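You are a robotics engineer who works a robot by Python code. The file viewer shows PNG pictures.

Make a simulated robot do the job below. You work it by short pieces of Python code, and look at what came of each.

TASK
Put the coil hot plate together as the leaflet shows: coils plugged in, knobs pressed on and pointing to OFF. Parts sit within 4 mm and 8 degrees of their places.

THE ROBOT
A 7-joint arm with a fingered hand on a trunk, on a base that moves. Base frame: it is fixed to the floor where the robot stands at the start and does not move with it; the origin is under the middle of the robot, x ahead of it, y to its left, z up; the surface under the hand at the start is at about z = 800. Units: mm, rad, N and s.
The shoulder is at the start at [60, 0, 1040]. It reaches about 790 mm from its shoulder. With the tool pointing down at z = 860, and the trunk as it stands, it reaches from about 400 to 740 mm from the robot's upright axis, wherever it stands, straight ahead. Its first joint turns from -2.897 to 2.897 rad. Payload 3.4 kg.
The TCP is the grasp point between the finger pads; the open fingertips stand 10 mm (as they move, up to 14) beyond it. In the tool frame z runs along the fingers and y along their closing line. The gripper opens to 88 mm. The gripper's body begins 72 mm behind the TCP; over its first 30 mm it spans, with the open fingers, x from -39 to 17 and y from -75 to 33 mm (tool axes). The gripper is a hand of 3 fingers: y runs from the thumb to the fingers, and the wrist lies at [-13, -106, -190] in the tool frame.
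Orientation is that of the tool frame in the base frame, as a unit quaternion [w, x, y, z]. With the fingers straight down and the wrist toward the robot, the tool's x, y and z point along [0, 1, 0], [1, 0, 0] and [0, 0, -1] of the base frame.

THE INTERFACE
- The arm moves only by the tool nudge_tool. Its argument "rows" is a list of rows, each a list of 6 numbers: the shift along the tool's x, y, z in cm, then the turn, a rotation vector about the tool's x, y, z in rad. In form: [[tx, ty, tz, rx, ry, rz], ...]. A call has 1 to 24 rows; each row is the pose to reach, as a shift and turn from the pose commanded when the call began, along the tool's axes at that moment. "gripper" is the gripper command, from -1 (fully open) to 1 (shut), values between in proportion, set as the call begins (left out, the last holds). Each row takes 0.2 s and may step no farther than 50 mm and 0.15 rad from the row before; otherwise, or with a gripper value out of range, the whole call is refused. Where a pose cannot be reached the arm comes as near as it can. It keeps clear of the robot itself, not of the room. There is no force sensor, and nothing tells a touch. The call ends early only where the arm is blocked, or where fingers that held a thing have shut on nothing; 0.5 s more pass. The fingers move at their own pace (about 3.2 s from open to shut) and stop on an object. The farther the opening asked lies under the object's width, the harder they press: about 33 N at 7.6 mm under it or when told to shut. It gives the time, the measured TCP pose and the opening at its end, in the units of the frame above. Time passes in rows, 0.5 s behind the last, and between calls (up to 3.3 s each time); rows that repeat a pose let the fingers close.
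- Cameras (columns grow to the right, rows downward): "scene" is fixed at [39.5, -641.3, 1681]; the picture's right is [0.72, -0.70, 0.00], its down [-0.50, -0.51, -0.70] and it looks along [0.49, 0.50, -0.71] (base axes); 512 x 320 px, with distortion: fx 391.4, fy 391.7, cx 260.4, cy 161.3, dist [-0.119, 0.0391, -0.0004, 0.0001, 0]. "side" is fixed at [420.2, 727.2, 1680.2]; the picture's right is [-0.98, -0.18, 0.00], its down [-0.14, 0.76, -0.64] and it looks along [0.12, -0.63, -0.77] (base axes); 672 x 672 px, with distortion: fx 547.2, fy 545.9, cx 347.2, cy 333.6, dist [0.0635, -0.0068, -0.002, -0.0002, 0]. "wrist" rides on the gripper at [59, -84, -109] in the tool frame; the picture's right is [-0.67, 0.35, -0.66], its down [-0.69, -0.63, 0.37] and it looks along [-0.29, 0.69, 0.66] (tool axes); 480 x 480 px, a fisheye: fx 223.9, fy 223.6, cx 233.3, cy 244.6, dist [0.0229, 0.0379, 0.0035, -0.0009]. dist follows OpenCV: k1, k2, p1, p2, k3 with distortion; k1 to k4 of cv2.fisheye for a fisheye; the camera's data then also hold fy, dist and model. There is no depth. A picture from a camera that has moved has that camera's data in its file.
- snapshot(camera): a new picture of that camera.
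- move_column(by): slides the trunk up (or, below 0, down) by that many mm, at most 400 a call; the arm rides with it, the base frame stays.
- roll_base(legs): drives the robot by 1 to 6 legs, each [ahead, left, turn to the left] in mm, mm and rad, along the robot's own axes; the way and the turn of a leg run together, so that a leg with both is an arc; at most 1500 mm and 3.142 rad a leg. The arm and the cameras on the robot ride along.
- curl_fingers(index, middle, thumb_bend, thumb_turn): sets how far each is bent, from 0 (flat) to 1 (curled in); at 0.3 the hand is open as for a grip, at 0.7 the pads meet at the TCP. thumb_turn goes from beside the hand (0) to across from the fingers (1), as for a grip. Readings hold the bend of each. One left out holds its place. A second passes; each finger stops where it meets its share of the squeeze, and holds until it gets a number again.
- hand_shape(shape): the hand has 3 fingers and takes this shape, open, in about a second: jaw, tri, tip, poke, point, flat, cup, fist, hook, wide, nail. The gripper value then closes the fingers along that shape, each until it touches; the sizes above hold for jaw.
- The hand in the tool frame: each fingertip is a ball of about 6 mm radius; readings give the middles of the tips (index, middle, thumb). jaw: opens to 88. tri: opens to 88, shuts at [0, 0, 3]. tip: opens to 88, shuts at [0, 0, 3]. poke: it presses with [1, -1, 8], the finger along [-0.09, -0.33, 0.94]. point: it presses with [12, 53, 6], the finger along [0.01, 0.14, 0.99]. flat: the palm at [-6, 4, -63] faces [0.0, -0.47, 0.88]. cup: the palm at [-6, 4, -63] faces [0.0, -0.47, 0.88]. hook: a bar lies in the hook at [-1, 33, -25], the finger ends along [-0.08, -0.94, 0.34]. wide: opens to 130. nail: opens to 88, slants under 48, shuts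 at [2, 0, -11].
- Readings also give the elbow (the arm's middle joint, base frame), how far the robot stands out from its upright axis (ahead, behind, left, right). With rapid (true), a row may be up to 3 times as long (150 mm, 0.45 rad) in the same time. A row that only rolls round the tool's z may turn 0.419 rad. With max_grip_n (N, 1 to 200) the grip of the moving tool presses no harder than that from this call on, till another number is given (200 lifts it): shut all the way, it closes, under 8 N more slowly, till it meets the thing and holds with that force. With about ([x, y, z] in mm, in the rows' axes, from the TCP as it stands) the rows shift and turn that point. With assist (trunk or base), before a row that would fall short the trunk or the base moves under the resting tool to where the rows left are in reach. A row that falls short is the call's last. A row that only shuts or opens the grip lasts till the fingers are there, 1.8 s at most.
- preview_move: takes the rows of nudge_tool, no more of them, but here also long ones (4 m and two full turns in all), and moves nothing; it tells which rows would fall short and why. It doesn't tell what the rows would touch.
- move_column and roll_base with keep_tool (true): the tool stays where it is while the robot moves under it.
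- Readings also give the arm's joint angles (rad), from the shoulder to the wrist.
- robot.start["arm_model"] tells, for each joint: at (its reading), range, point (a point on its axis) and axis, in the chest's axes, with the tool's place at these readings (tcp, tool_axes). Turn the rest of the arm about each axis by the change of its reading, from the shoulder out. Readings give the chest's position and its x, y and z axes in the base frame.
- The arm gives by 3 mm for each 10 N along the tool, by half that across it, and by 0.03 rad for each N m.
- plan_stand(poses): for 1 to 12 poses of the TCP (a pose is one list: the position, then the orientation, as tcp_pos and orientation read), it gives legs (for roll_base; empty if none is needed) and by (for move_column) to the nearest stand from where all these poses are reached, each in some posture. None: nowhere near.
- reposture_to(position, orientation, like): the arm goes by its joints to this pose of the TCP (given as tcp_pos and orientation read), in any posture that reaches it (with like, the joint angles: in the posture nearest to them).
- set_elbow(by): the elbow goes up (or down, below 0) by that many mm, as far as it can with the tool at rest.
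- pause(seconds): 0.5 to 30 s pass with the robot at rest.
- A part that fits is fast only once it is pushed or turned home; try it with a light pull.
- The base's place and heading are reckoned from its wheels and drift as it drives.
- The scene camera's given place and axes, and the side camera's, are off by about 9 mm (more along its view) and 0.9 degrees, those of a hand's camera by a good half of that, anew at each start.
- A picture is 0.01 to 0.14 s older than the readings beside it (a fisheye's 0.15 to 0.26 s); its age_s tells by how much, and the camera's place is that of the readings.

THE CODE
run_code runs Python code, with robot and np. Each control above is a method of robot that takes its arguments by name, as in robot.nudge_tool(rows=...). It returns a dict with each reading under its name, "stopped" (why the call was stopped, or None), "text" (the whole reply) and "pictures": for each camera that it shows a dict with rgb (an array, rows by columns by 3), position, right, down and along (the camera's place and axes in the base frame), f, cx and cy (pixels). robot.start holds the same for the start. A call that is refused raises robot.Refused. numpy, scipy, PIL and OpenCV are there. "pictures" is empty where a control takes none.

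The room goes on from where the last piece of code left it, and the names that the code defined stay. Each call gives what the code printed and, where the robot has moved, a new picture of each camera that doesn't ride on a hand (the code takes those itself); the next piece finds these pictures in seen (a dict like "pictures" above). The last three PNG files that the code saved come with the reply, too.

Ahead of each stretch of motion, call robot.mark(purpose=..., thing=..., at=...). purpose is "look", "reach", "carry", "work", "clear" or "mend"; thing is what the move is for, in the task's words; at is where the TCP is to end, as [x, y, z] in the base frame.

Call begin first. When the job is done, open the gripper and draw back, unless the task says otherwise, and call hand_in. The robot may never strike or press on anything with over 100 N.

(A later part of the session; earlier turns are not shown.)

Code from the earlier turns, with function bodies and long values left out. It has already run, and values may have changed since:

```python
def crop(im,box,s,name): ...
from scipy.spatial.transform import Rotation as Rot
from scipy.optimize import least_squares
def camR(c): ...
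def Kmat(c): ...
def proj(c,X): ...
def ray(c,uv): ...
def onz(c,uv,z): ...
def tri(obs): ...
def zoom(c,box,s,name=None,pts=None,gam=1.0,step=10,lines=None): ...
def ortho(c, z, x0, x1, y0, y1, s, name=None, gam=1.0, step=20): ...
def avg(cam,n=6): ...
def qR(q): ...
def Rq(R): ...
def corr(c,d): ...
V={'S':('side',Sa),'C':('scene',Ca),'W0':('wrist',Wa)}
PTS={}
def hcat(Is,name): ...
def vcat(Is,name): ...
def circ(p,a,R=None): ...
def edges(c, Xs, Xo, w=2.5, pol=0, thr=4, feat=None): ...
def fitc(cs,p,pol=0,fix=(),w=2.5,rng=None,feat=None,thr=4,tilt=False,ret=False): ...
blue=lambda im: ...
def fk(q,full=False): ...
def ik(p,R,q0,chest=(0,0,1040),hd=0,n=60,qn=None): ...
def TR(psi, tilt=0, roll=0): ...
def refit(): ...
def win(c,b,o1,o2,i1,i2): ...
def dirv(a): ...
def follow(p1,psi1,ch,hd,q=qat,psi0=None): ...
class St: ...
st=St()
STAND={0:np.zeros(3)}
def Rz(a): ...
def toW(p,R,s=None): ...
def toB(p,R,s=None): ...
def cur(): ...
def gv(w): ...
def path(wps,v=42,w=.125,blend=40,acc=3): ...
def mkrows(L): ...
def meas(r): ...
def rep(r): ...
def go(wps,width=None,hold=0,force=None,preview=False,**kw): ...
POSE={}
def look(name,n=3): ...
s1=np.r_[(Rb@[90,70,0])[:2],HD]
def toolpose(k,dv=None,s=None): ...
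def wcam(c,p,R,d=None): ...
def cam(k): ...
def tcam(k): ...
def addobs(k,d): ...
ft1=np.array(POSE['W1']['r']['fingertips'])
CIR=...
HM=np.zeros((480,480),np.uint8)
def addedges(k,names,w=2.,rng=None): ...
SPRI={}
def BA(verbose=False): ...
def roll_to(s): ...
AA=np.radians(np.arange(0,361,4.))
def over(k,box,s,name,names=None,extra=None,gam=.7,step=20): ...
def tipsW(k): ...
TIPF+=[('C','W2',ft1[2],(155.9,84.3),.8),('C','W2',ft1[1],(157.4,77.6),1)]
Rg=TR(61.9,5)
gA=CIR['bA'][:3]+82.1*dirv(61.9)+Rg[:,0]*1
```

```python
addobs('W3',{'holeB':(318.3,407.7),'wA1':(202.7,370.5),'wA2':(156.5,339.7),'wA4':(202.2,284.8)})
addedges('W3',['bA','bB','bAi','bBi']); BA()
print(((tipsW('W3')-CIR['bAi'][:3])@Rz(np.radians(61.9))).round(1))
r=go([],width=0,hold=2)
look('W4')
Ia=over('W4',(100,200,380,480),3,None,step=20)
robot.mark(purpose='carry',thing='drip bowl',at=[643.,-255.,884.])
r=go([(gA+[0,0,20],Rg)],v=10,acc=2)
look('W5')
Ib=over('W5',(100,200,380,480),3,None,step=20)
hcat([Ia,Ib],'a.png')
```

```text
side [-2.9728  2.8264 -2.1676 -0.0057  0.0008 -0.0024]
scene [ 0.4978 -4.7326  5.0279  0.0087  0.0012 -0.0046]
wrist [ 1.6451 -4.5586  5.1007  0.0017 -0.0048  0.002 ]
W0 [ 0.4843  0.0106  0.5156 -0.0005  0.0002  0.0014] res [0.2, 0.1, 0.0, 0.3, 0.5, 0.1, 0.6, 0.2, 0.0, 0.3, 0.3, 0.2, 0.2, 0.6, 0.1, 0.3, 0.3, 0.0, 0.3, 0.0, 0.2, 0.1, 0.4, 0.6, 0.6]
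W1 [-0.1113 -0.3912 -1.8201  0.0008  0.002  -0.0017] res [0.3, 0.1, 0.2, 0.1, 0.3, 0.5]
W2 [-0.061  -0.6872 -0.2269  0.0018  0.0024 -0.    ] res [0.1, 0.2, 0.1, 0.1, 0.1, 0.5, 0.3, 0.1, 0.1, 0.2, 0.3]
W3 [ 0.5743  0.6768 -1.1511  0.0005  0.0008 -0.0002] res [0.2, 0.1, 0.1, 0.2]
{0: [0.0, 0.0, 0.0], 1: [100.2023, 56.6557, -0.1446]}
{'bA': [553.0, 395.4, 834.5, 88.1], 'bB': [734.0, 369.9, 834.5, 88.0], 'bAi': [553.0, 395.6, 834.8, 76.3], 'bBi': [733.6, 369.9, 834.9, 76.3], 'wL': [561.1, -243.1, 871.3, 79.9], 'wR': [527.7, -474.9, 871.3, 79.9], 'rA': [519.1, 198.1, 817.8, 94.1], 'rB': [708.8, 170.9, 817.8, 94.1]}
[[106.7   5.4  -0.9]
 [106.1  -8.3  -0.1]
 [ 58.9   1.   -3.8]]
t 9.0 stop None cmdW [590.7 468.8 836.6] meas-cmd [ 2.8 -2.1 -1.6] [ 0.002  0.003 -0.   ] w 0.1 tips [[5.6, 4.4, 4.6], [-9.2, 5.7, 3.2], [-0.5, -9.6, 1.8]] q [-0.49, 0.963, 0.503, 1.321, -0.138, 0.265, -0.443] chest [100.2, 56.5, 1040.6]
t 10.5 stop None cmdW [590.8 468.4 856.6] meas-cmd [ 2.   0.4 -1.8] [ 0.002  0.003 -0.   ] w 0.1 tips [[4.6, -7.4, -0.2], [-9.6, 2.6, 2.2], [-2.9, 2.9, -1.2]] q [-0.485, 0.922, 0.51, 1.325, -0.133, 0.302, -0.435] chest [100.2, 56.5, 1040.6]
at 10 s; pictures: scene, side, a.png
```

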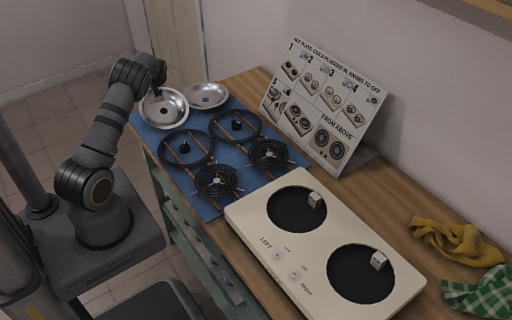

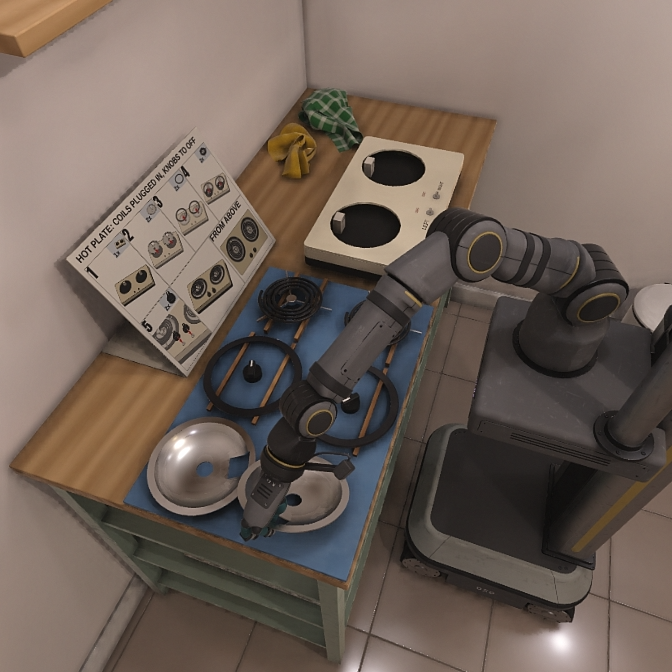

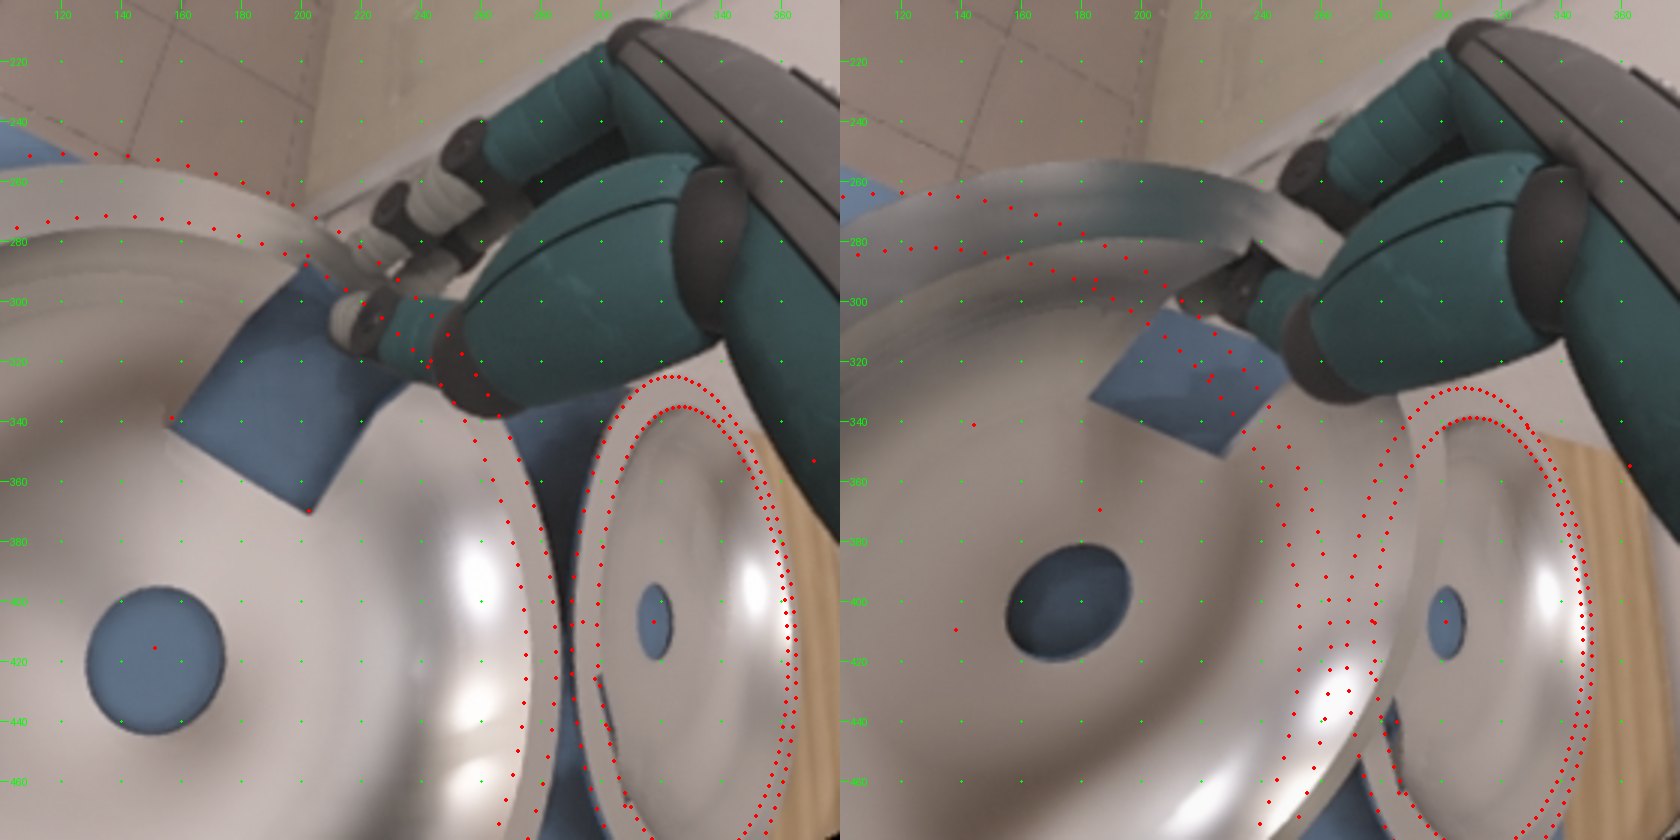

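```python
def fixed(n):
    V['S'+n]=('side',avg('side',3)[0]); V['C'+n]=('scene',avg('scene',3)[0])
fixed('5')
print(r['text'])
zoom(cam('W5'),(0,180,380,480),4,'a.png',gam=.7,step=20,pts=proj(cam('W5'),tipsW('W5')))
hcat([zoom(cam('S5'),(225,430,365,560),6,None,gam=.7),zoom(cam('C5'),(125,55,205,140),9,None,gam=.7)],'b.png')
hcat([zoom(cam('W4'),(190,240,280,340),8,None,gam=.6,pts=proj(cam('W4'),tipsW('W4'))),zoom(cam('W5'),(190,240,280,340),8,None,gam=.5,pts=proj(cam('W5'),tipsW('W5')))],'c.png')
```

```text
time_s: 10.5
tcp_pos: [593.1, 468.0, 854.8]
orientation: [0.009, 0.243, 0.969, 0.043]
grip_width: 0.1
shape: jaw
bend: [0.74, 0.71, 0.72, 1.0]
fingertips: [[4.6, -7.4, -0.2], [-9.6, 2.6, 2.2], [-2.9, 2.9, -1.2]]
joint angles: [-0.485, 0.922, 0.51, 1.325, -0.133, 0.302, -0.435]
elbow: [368.5, 137.9, 1174.2]
joints allow a turn about the tool's z of: [1.745, -0.873]
trunk travel left (down, up): [-513.0, 77.0]
robot x, y, heading: [101.2, 51.9, -0.143]
stands out: [465.0, 279.0, 512.0, 273.0]
chest position: [100.2, 56.5, 1040.6]
chest axes: [[0.9895, -0.1447, 0.0001], [0.1447, 0.9895, -0.0012], [0.0, 0.0012, 1.0]]
at 10 s; pictures: a.png, b.png, c.png
```

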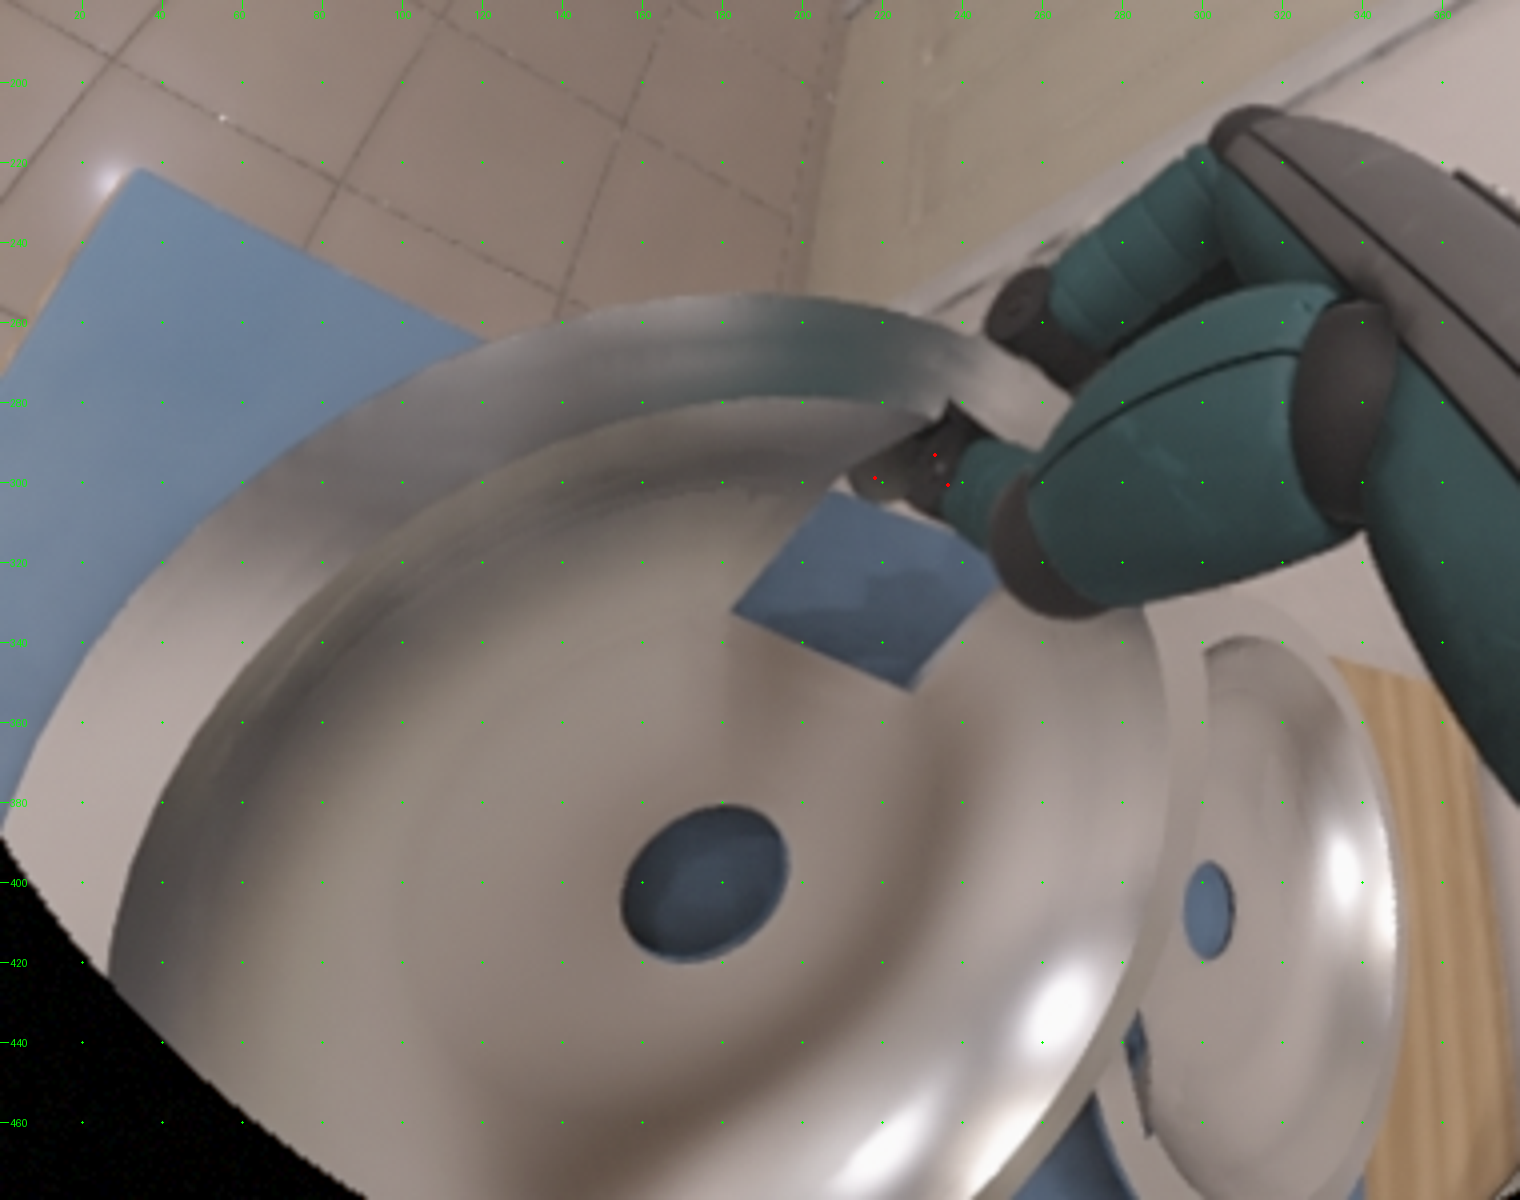

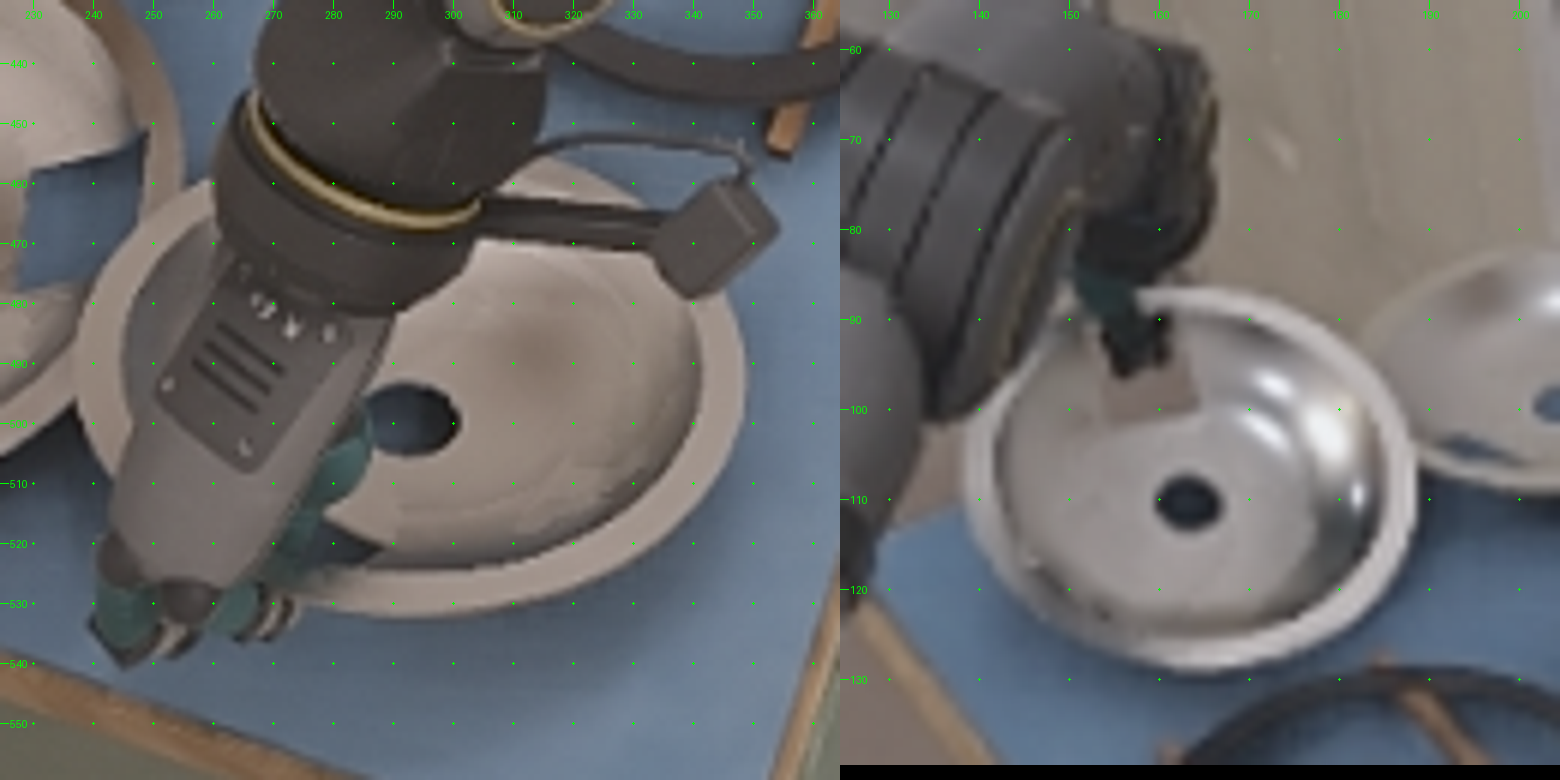

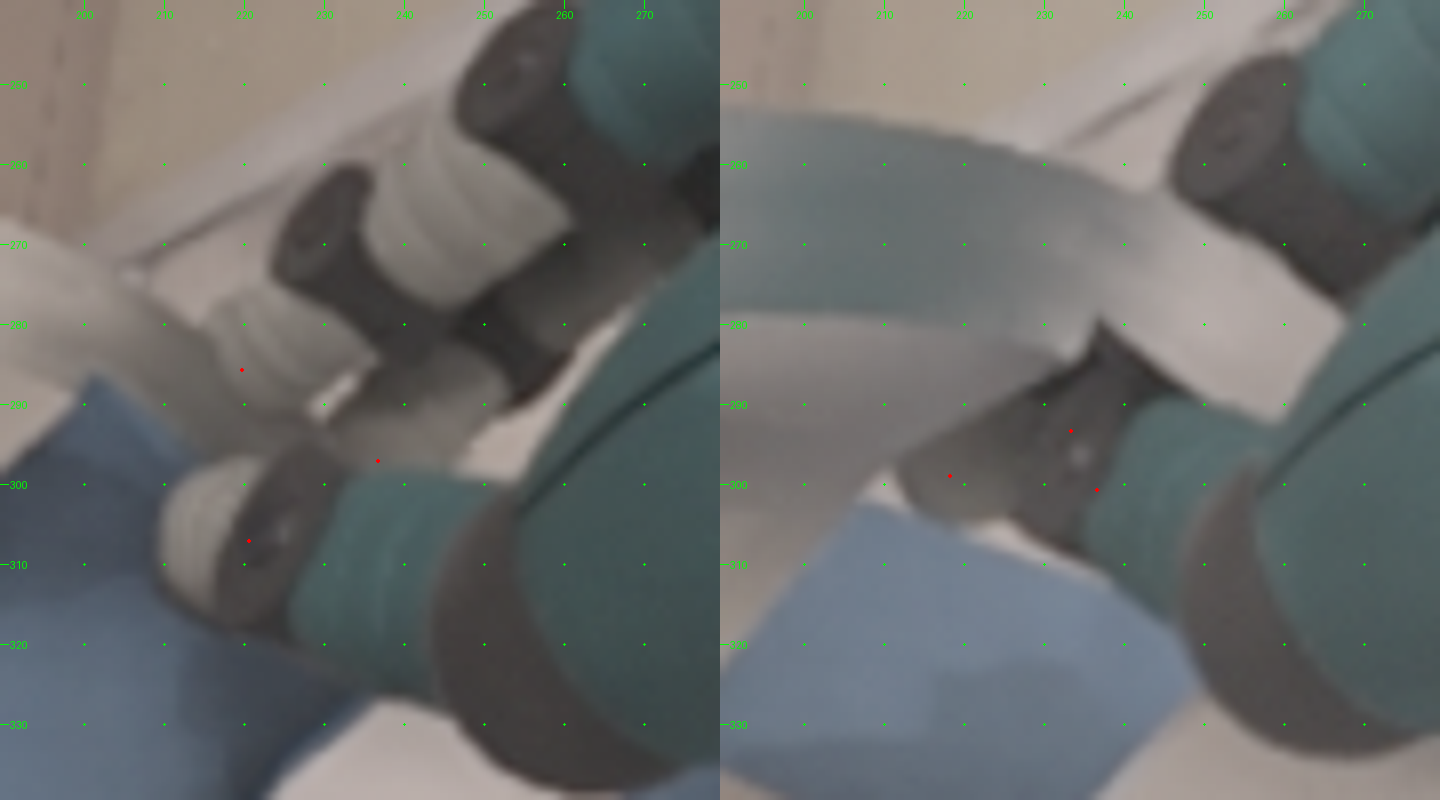

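```python
BP={'h':[0,0,-24.2],'w1':[40,-19,-24],'w2':[40,19,-24],'w3':[76.8,-19,-.5],'w4':[76.8,19,-.5]}
BC=[(88,-.4,0),(76.3,0,0),(14,-24.3,-1)]
def objfit(x0,pobs,views,circles,model,w=2.,fix=(),its=2,quiet=False,mask=True):
    x=np.array(x0,float); free=[i for i in range(6) if i not in fix]; a=np.radians(np.arange(0,360,4.))
    RR=lambda x:Rot.from_rotvec([x[3],x[4],0]).as_matrix()@Rz(x[5])
    cs={k:(cam(k) if isinstance(k,str) else tcam(k[0])) for k in set(views)|{o[0] for o in pobs}}
    E=[]
    def f(y):
        q=x.copy(); q[free]=y; R=RR(q); r=[(q-x0)*[.001,.001,.001,.1,.1,.1]]
        for k,n,uv in pobs: r.append(2*(proj(cs[k],q[:3]+R@model[n])-uv))
        for k,Xm,e,nn in E: r.append(((proj(cs[k],q[:3]+Xm@R.T)-e)*nn).sum(1))
        return np.concatenate(r)
    if len(pobs)>=3: x[free]=least_squares(f,x[free],x_scale='jac').x
    for it in range(its):
        E=[]; R=RR(x)
        for k in views:
            for rad,z,pol in circles:
                Xm=circ([0,0,z,rad],a); e,nn,ok=edges(cs[k],x[:3]+Xm@R.T,x[:3]+circ([0,0,z,rad+1],a)@R.T,w if it==0 else min(w,2),pol,4)
                if cs[k]['model']=='fisheye':
                    ee=np.clip(e.round().astype(int),0,479); ok&=(np.hypot(e[:,0]-233,e[:,1]-244)<262)
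                    if mask: ok&=HM[ee[:,1],ee[:,0]]==0
                if ok.sum(): E.append((k,Xm[ok],e[ok],nn[ok]))
        s=least_squares(f,x[free],loss='cauchy',f_scale=.5,x_scale='jac'); x[free]=s.x
    res=f(x[free])[6:]
    if not quiet: print('pos',x[:3].round(1),'tilt/yaw deg',np.degrees(x[3:]).round(2),'med',np.median(abs(res)).round(2),len(res),'pts',(res[:2*len(pobs)]/2).round(1))
    return x,RR(x)
x5,R5=objfit([553,395,850,0,0,1.08],[('W5','h',(175.8,400)),('W5','w1',(227.5,352.3)),('W5','w2',(181.7,331.7)),('W5','w4',(237,278.8)),('C5','h',(163.3,110.4)),('S5','h',(292.5,499.4))],['W5','S5','C5'],BC,BP)
x4,R4=objfit([553,395,835,0,0,1.08],[('W4','w4',(201.3,286)),('W4','w1',(202.7,371.5)),('W4','w2',(154.2,342)),('W4','h',(151.3,419.5))],['W4'],BC,BP)
for k,x,R in [('W4',x4,R4),('W5',x5,R5)]:
    p,Rt=toolpose(k); print(((x[:3]+np.array([[76.8,0,0],[88,0,0]])@R.T-p)@Rt).round(1),POSE[k]['r']['fingertips'])
    print([ (x[:3]+circ([0,0,z,rr],AA)@R.T)[:,2].min().round(1) for rr,z in [(30,-26.5),(44,-26),(55,-22),(68,-15),(88,-2)]])
```

```text
pos [569.2 392.7 852. ] tilt/yaw deg [24.33 -1.97 73.75] med 0.44 479 pts [ 1.6  0.6  0.4  0.1  0.1  0.3 -0.9 -0.1 -0.3 -0.1  0.5  0. ]
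pos [552.2 393.1 834. ] tilt/yaw deg [ 1.25 -1.86 63.37] med 0.37 120 pts [-1.4 -0.3 -0.   0.1  0.4 -0.  -0.5 -1. ]
[[ 0.4 -8.1 -0.7]
 [ 0.7  3.1 -0.1]] [[5.6, 4.4, 4.6], [-9.2, 5.7, 3.2], [-0.5, -9.6, 1.8]]
[np.float64(806.3), np.float64(806.3), np.float64(809.8), np.float64(816.3), np.float64(828.5)]
[[ -3.4  -5.6 -27.1]
 [ -1.5   4.8 -30.7]] [[4.6, -7.4, -0.2], [-9.6, 2.6, 2.2], [-2.9, 2.9, -1.2]]
[np.float64(815.5), np.float64(810.2), np.float64(809.3), np.float64(810.3), np.float64(813.8)]
at 10 s; pictures: none, as the robot has not moved
```

```python
def inhand(k,x,R):
    p,Rt=toolpose(k); return Rt.T@(x[:3]-p),Rt.T@R
def x_of(p,R):
    z=R[:,2]; axs=np.cross([0,0,1],z); s=np.linalg.norm(axs); rv=axs/max(s,1e-9)*np.arctan2(s,z[2])
    Y=Rot.from_rotvec(rv).as_matrix().T@R; return np.r_[p,rv[:2],np.arctan2(Y[1,0],Y[0,0])]
def pred(k,h):
    p,Rt=toolpose(k); return x_of(p+Rt@h[0],Rt@h[1])
def RRx(x): return Rot.from_rotvec([x[3],x[4],0]).as_matrix()@Rz(x[5])
def shape(x,circles,model): return x[:3]+np.vstack([circ([0,0,z,r_],AA) for r_,z,_ in circles]+[np.array(list(model.values()),float).reshape(-1,3)])@RRx(x).T
hA=inhand('W5',x5,R5)
r=go([(gA+[0,0,45],Rg)],v=12,acc=2)
look('W6'); fixed('6')
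zoom(cam('W6'),(0,180,380,480),3.5,'a.png',gam=.7,step=20,pts=proj(cam('W6'),shape(pred('W6',hA),BC,BP)))
```

```text
t 12.0 stop None cmdW [590.8 468.4 881.6] meas-cmd [ 1.9 -0.3 -1.5] [ 0.002  0.003 -0.   ] w 0.1 tips [[3.2, -8.9, -0.3], [-9.6, 2.6, 2.2], [-1.7, 1.6, -2.2]] q [-0.48, 0.869, 0.517, 1.326, -0.124, 0.351, -0.422] chest [100.2, 56.6, 1040.6]
at 12 s; pictures: scene, side, a.png
```

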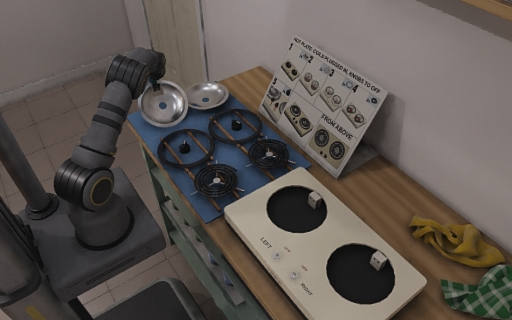

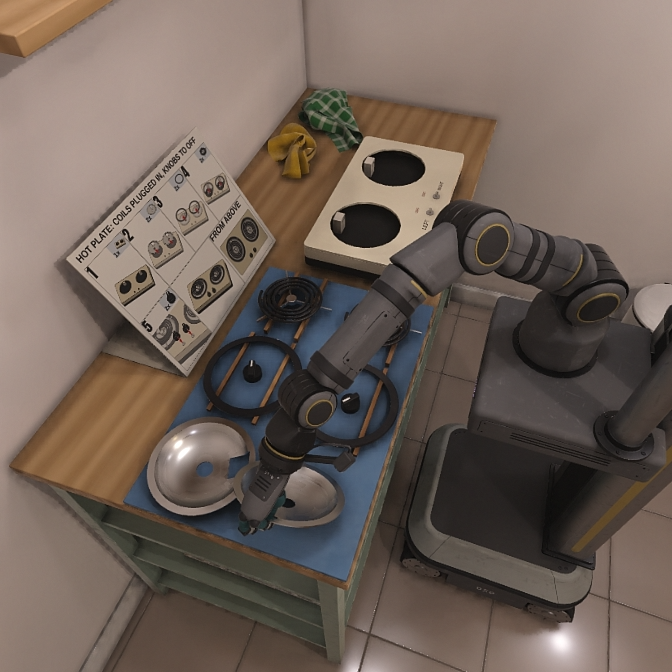

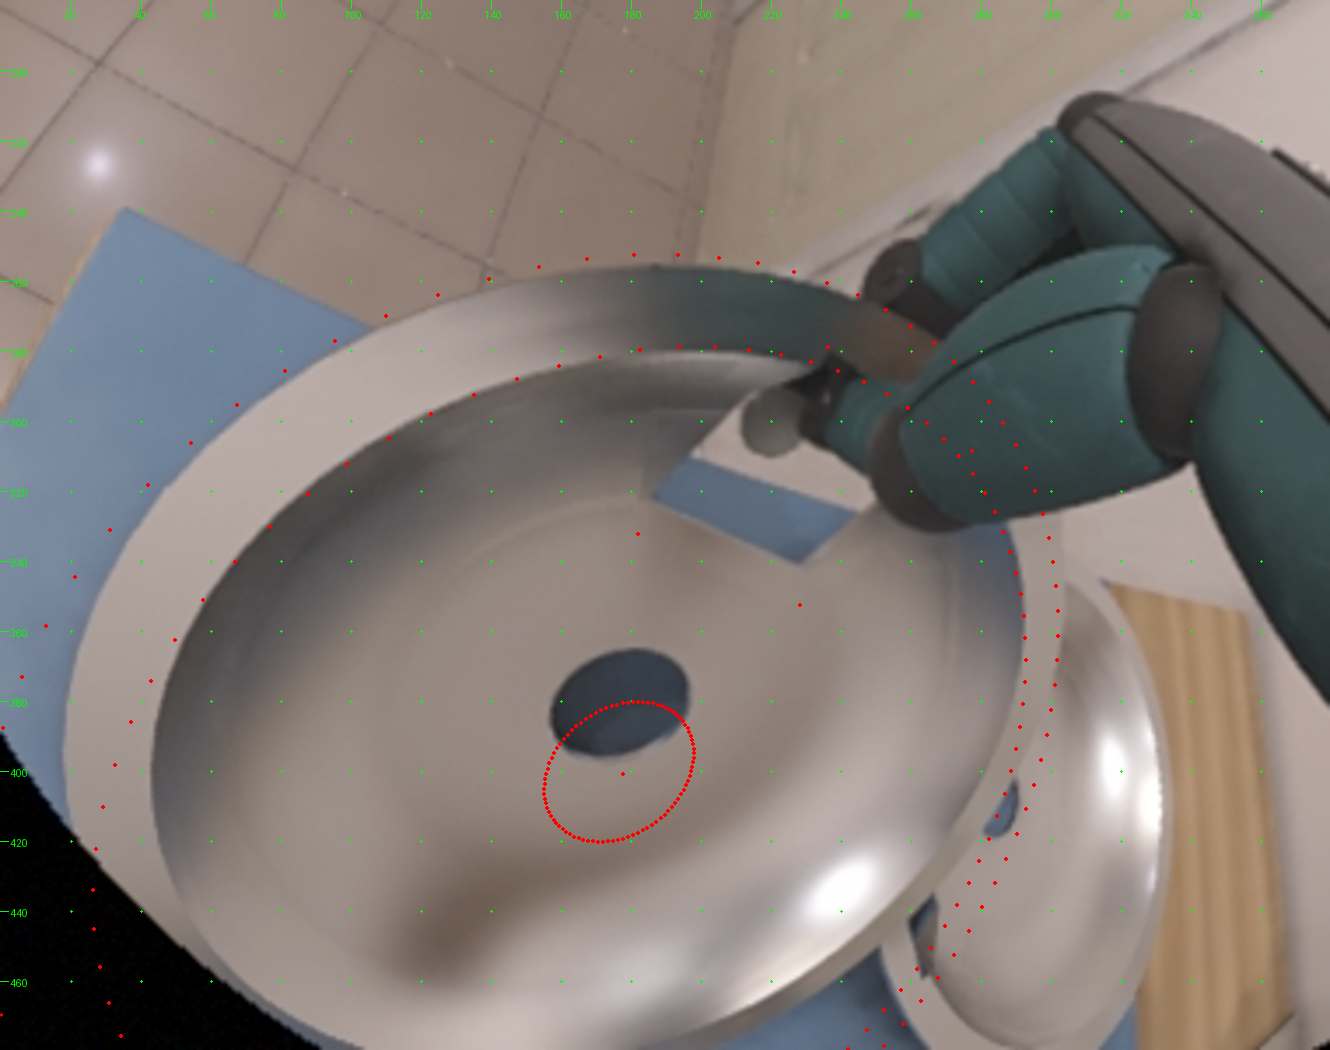

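```python
x6,R6=objfit(pred('W6',hA)+[0,8,-10,.2,0,0],[('W6','h',(176.7,380)),('W6','w1',(228.5,341)),('W6','w2',(185.5,321.3)),('W6','w4',(237.5,282))],['W6','S6','C6'],BC,BP,w=4,its=4)
p,Rt=toolpose('W6'); br=x6[:3]+R6@[82,0,0]; low=x6[:3]+R6@[-88,0,-1]; print((br-p)@Rt,br,low)
d=br-low; L=np.linalg.norm(d); az=np.degrees(np.arctan2(d[1],d[0])); el=np.degrees(np.arcsin(d[2]/L)); print(az,el)
off=cur()[0]-br
wps=[(low+L*(np.cos(np.radians(e))*dirv(az)+[0,0,np.sin(np.radians(e))])+off,TR(61.9,5*(75-e)/40)) for e in (50,62,75)]
wps.append((wps[-1][0]+[0,0,50],TR(61.9)))
go(wps,preview=True)
r=go(wps,v=25,blend=15)
look('W7'); fixed('7')
zoom(cam('W7'),(0,180,380,480),3.5,'a.png',gam=.7,step=20)
```

```text
pos [573.6 401.3 861.7] tilt/yaw deg [36.68 -6.55 74.24] med 0.4 467 pts [-0.7 -1.2 -0.1 -0.4 -1.2 -1.   0.1 -2.1]
[ -4.02248593  -0.47448972 -29.6800331 ] [592.92146653 463.77397871 911.12573711] [552.91454477 334.75919521 807.8996171 ]
72.77156465347076 37.38746067033917
6 every row is in reach
fingertips at the last pose, as now bent (base frame): [[558.0, 373.0, 993.0], [576.0, 377.0, 989.0], [568.0, 380.0, 994.0]]
t 14.4 stop None cmdW [563.8 381.4 992.6] meas-cmd [ 3.4 -0.2  0.7] [ 0.004 -0.002 -0.008] w 0.1 tips [[4.1, -9.6, -1.6], [-8.6, 2.8, 2.5], [-2.3, 2.9, -1.2]] q [-0.194, 0.483, 0.674, 1.546, -0.002, 0.618, -0.497] chest [100.1, 56.4, 1040.6]
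at 14 s; pictures: scene, side, a.png
```

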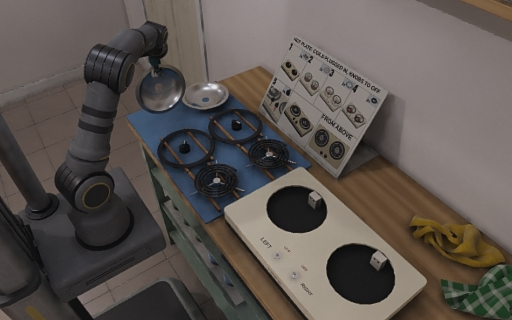

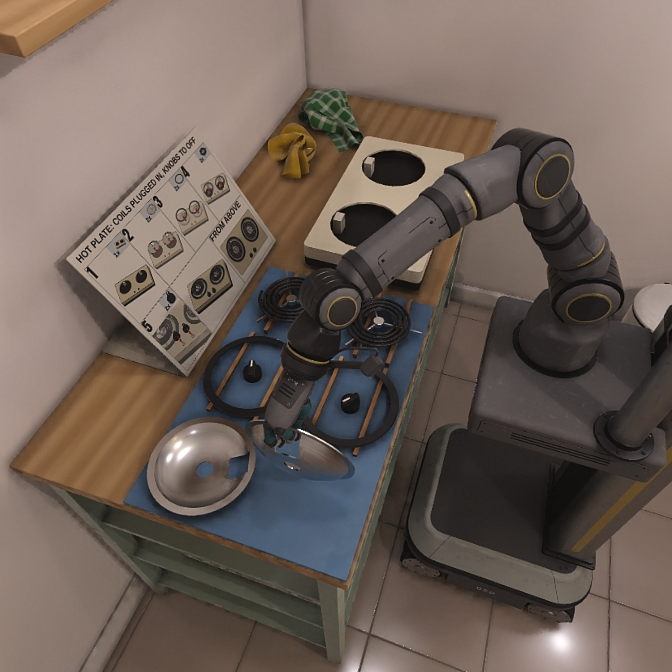

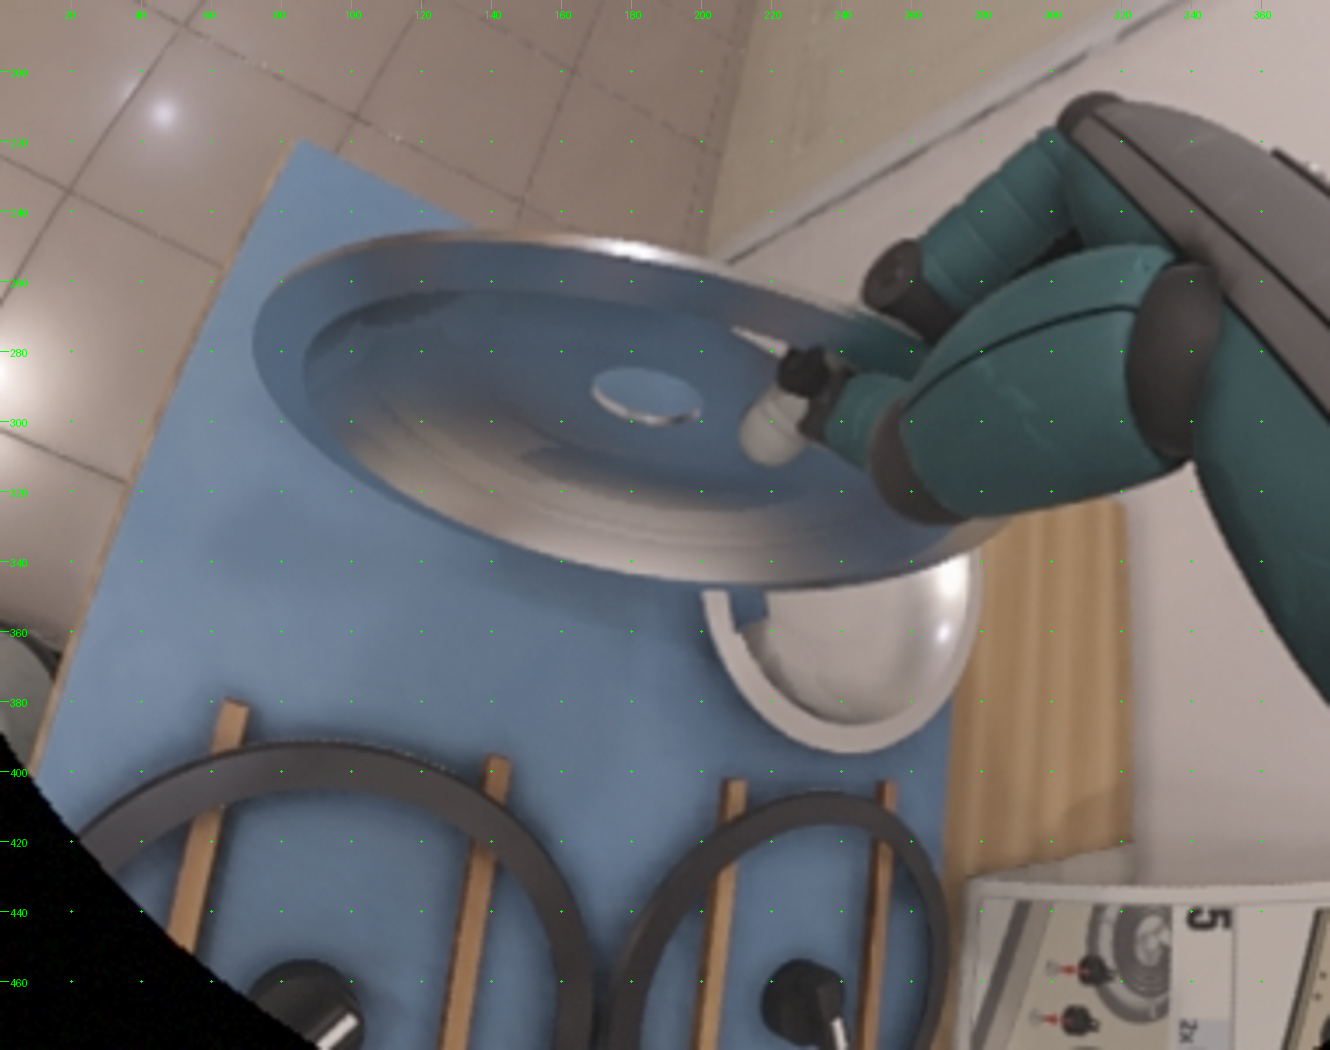

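```python
def hang(k,az,el,brt=(-4,-.5,-28)):
    p,Rt=toolpose(k); R=Rz(np.radians(az))@Rot.from_euler('y',-el,degrees=True).as_matrix(); return x_of(p+Rt@brt-R@[82,0,0],R)
def desc(k,x,rad=88,rb=82):
    R=RRx(x); p,Rt=toolpose(k); br=x[:3]+R@[rb,0,0]; C=x[:3]+circ([0,0,-1,rad],AA)@R.T; low=C[C[:,2].argmin()]; n=R[:,2]; u=R[:,0]
    print('strip in tool',((br-p)@Rt).round(1),'strip',br.round(1),'low',low.round(1),'opp',(x[:3]-rad*u).round(1),'tilt',np.degrees(np.arccos(n[2])).round(1),'uphill az',np.degrees(np.arctan2(-n[1],-n[0])).round(1),'yaw',np.degrees(x[5]).round(1))
x7,R7=objfit(hang('W7',72,72),[('W7','h',(184.2,292.5))],['W7','C7'],BC,BP,w=8,its=6)
desc('W7',x7)
Ia=zoom(cam('W7'),(40,200,340,400),3,None,gam=.7,step=20,pts=np.vstack([proj(cam('W7'),shape(x7,BC,BP)),proj(cam('W7'),circ(CIR['bB'],AA))]))
Ib=zoom(cam('C7'),(125,50,200,125),8,None,gam=.7,pts=proj(cam('C7'),shape(x7,BC,BP)))
hcat([Ia,Ib],'a.png')
```

```text
pos [550.  355.7 954.6] tilt/yaw deg [   73.38   -24.15 -1676.78] med 0.32 232 pts [ 1.2 15.8]
strip in tool [ 65.2 -29.1 -11.9] strip [ 492.6  386.4 1004.5] low [543.4 338.4 868.6] opp [611.5 322.7 901.1] tilt 77.3 uphill az 71.8 yaw -1676.8
at 14 s; pictures: a.png
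```

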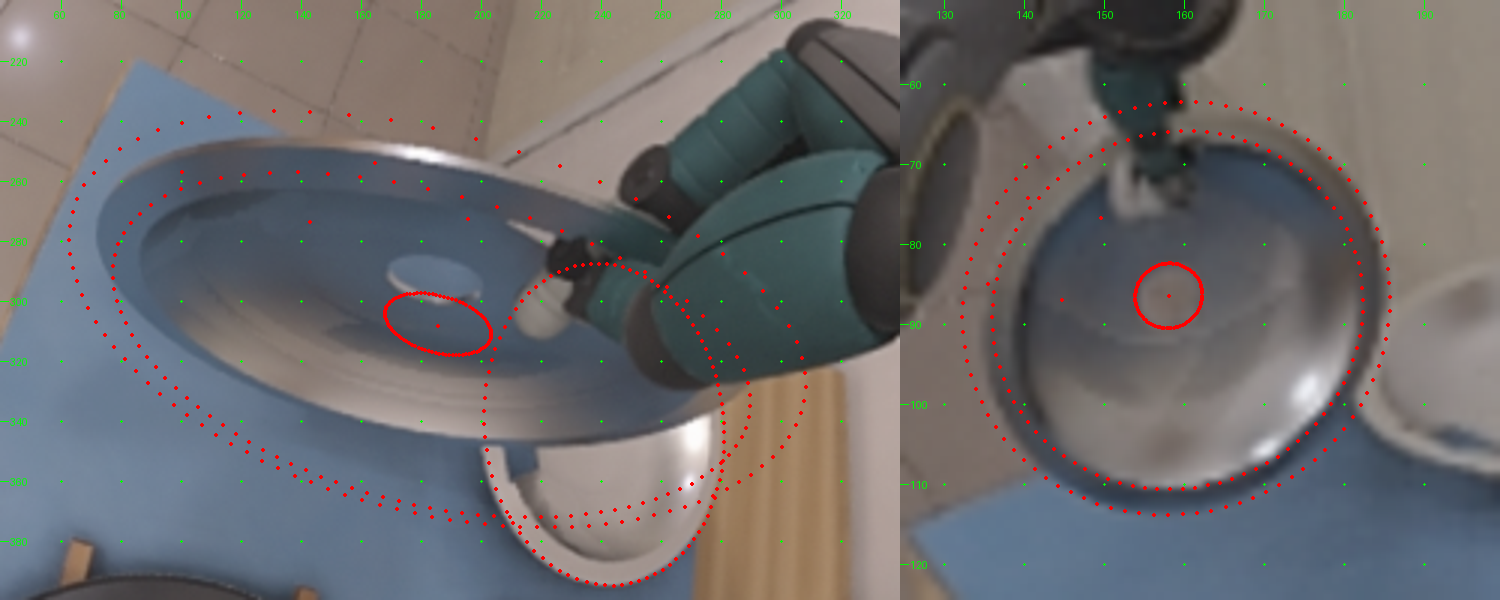

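```python
def curvefit(x0,cobs,pobs,model,fix=()):
    x=np.array(x0,float); free=[i for i in range(6) if i not in fix]; a=np.radians(np.arange(0,360.1,1.))
    cs={k:(cam(k) if isinstance(k,str) else tcam(k[0])) for k in {o[0] for o in cobs+pobs}}
    def f(y):
        q=x.copy(); q[free]=y; R=RRx(q); r=[(q-x0)*[.001,.001,.001,.1,.1,1]]
        for k,n,uv in pobs: r.append(proj(cs[k],q[:3]+R@model[n])-uv)
        for k,(rad,z),U in cobs:
            u=proj(cs[k],q[:3]+circ([0,0,z,rad],a)@R.T); t=np.diff(u,axis=0); t/=np.linalg.norm(t,axis=1)[:,None]
            U=np.array(U,float); i=np.linalg.norm((u[1:]+u[:-1])[None]/2-U[:,None],axis=2).argmin(1)
            r.append((U-u[i])[:,0]*t[i,1]-(U-u[i])[:,1]*t[i,0])
        return np.concatenate(r)
    s=least_squares(f,x[free],x_scale=np.array([1,1,1,.01,.01,.01])[free],loss='soft_l1'); x[free]=s.x; print('curvefit',x[:3].round(1),np.degrees(x[3:]).round(1),s.fun[6:].round(1)); return x
x7=curvefit(hang('W7',72,75),[('W7',(88,0),[(71.5,277),(100,314),(150,338),(210,348),(260,344),(100,251),(190,255)]),('W7',(76.3,0),[(86,286),(150,262.5),(200,345.5)]),('C7',(88,0),[(135.5,92),(158,112.5),(184.7,87)]),('C7',(76.3,0),[(138.5,91),(162,67),(181.7,87)])],[('W7','h',(184.2,292.5))],BP,fix=(5,))
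x7,R7=objfit(x7,[],['W7','C7'],BC,BP,fix=(5,)); desc('W7',x7)
Ia=zoom(cam('W7'),(40,200,340,400),3,None,gam=.7,step=20,pts=np.vstack([proj(cam('W7'),shape(x7,BC,BP)),proj(cam('W7'),circ(CIR['bB'],AA))]))
Ib=zoom(cam('C7'),(125,50,200,125),8,None,gam=.7,pts=proj(cam('C7'),shape(x7,BC,BP)))
hcat([Ia,Ib],'a.png')
_=fitc([cam('S7')],CIR['bB'],pol=-1,fix=(2,3)); print(CIR['bB'])
```

```text
curvefit [557.7 370.7 939.8] [ 82.2 -16.3  72. ] [ 0.6  0.2 -0.1  0.3 -0.2  0.4 -0.2  0.   0.1 -0.1 -0.2 -0.3  1.6  1.2 -0.4  1.  -0.8 -0.5]
pos [557.9 370.3 939.6] tilt/yaw deg [ 81.72 -15.95  72.  ] med 0.4 387 pts []
strip in tool [ -6.7  -0.5 -27.9] strip [ 569.5  377.8 1020.4] low [557.7 360.8 852.1] opp [545.5 362.3 852.9] tilt 83.3 uphill az 79.0 yaw 72.0
[734.01 369.84 834.48  87.98] med 0.1 [114]
[733.95342417 369.87349184 834.47625313  87.97972548]
at 14 s; pictures: a.png
```

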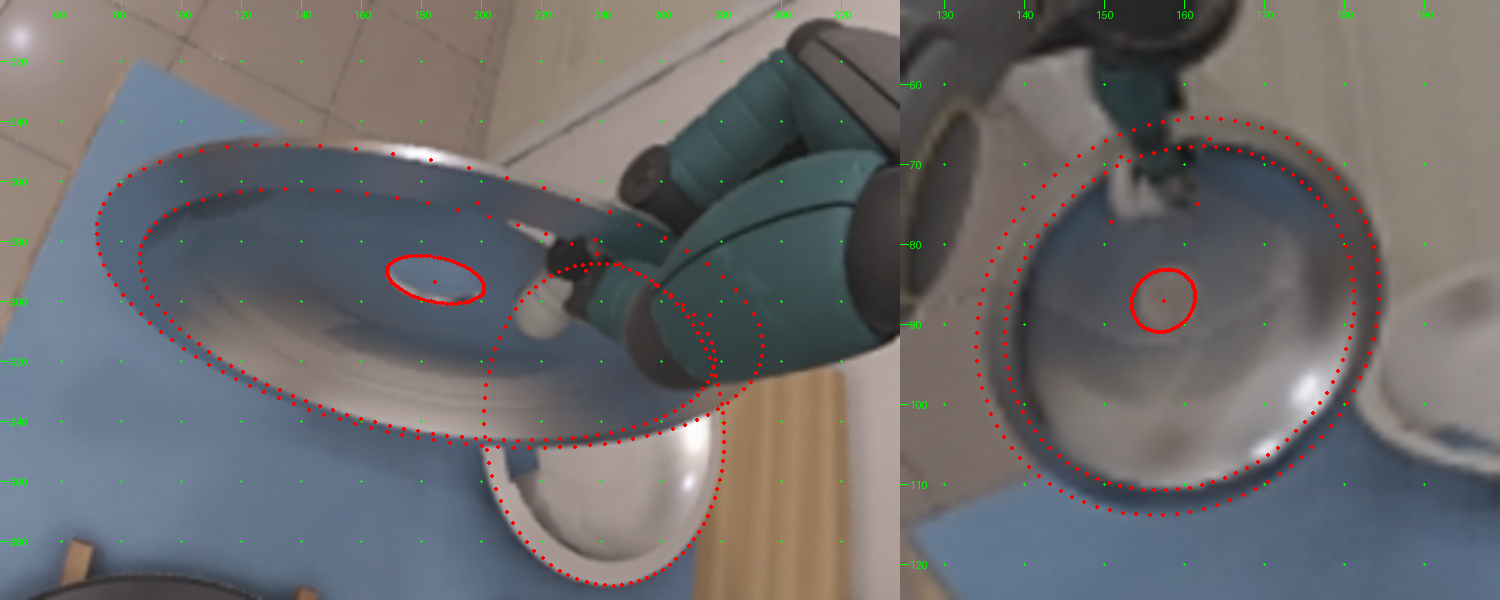

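```python
HD=np.arctan2(*(CIR['wR'][:2]-CIR['wL'][:2])*[1,-1]); HDd=np.degrees(HD); U=dirv(HDd); Vv=dirv(HDd+90); Z=np.array([0,0,1.])
x7[5]=np.radians(77); R7=RRx(x7); hA=inhand('W7',x7,R7)
p,Rt=toolpose('W7'); lowt=(np.array([557.7,360.8,852.1])-p)@Rt
Rp=TR(HDd-15); pp=CIR['wL'][:3]-96*U+14*Z-Rp@lowt
p1=cur()[0]
wps=[(p1+(pp-p1)*.25+[0,0,40],TR(61.9-21)),(p1+(pp-p1)*.85+[0,0,15],TR(HDd-15+12)),(pp,Rp)]
go(wps,preview=True)
r=go(wps,v=36,acc=4)
look('W8'); fixed('8')
x=pred('W8',hA)
over('W8',(0,180,400,480),3.5,'a.png',extra=shape(x,BC,BP),names=['wL','wR'])
```

```text
17 every row is in reach
fingertips at the last pose, as now bent (base frame): [[478.0, -228.0, 1025.0], [485.0, -245.0, 1020.0], [488.0, -239.0, 1024.0]]
t 19.8 stop None cmdW [ 487.1 -233.7 1025.8] meas-cmd [-1.8 -0.2 -3.3] [ 0.003  0.008 -0.006] w 0.1 tips [[3.7, -11.3, -2.2], [-8.6, 2.8, 2.5], [-2.3, 2.9, -1.2]] q [0.67, 0.014, -0.028, 1.948, 0.438, 0.634, -0.716] chest [100.9, 54.9, 1040.1]
at 20 s; pictures: scene, side, a.png
```

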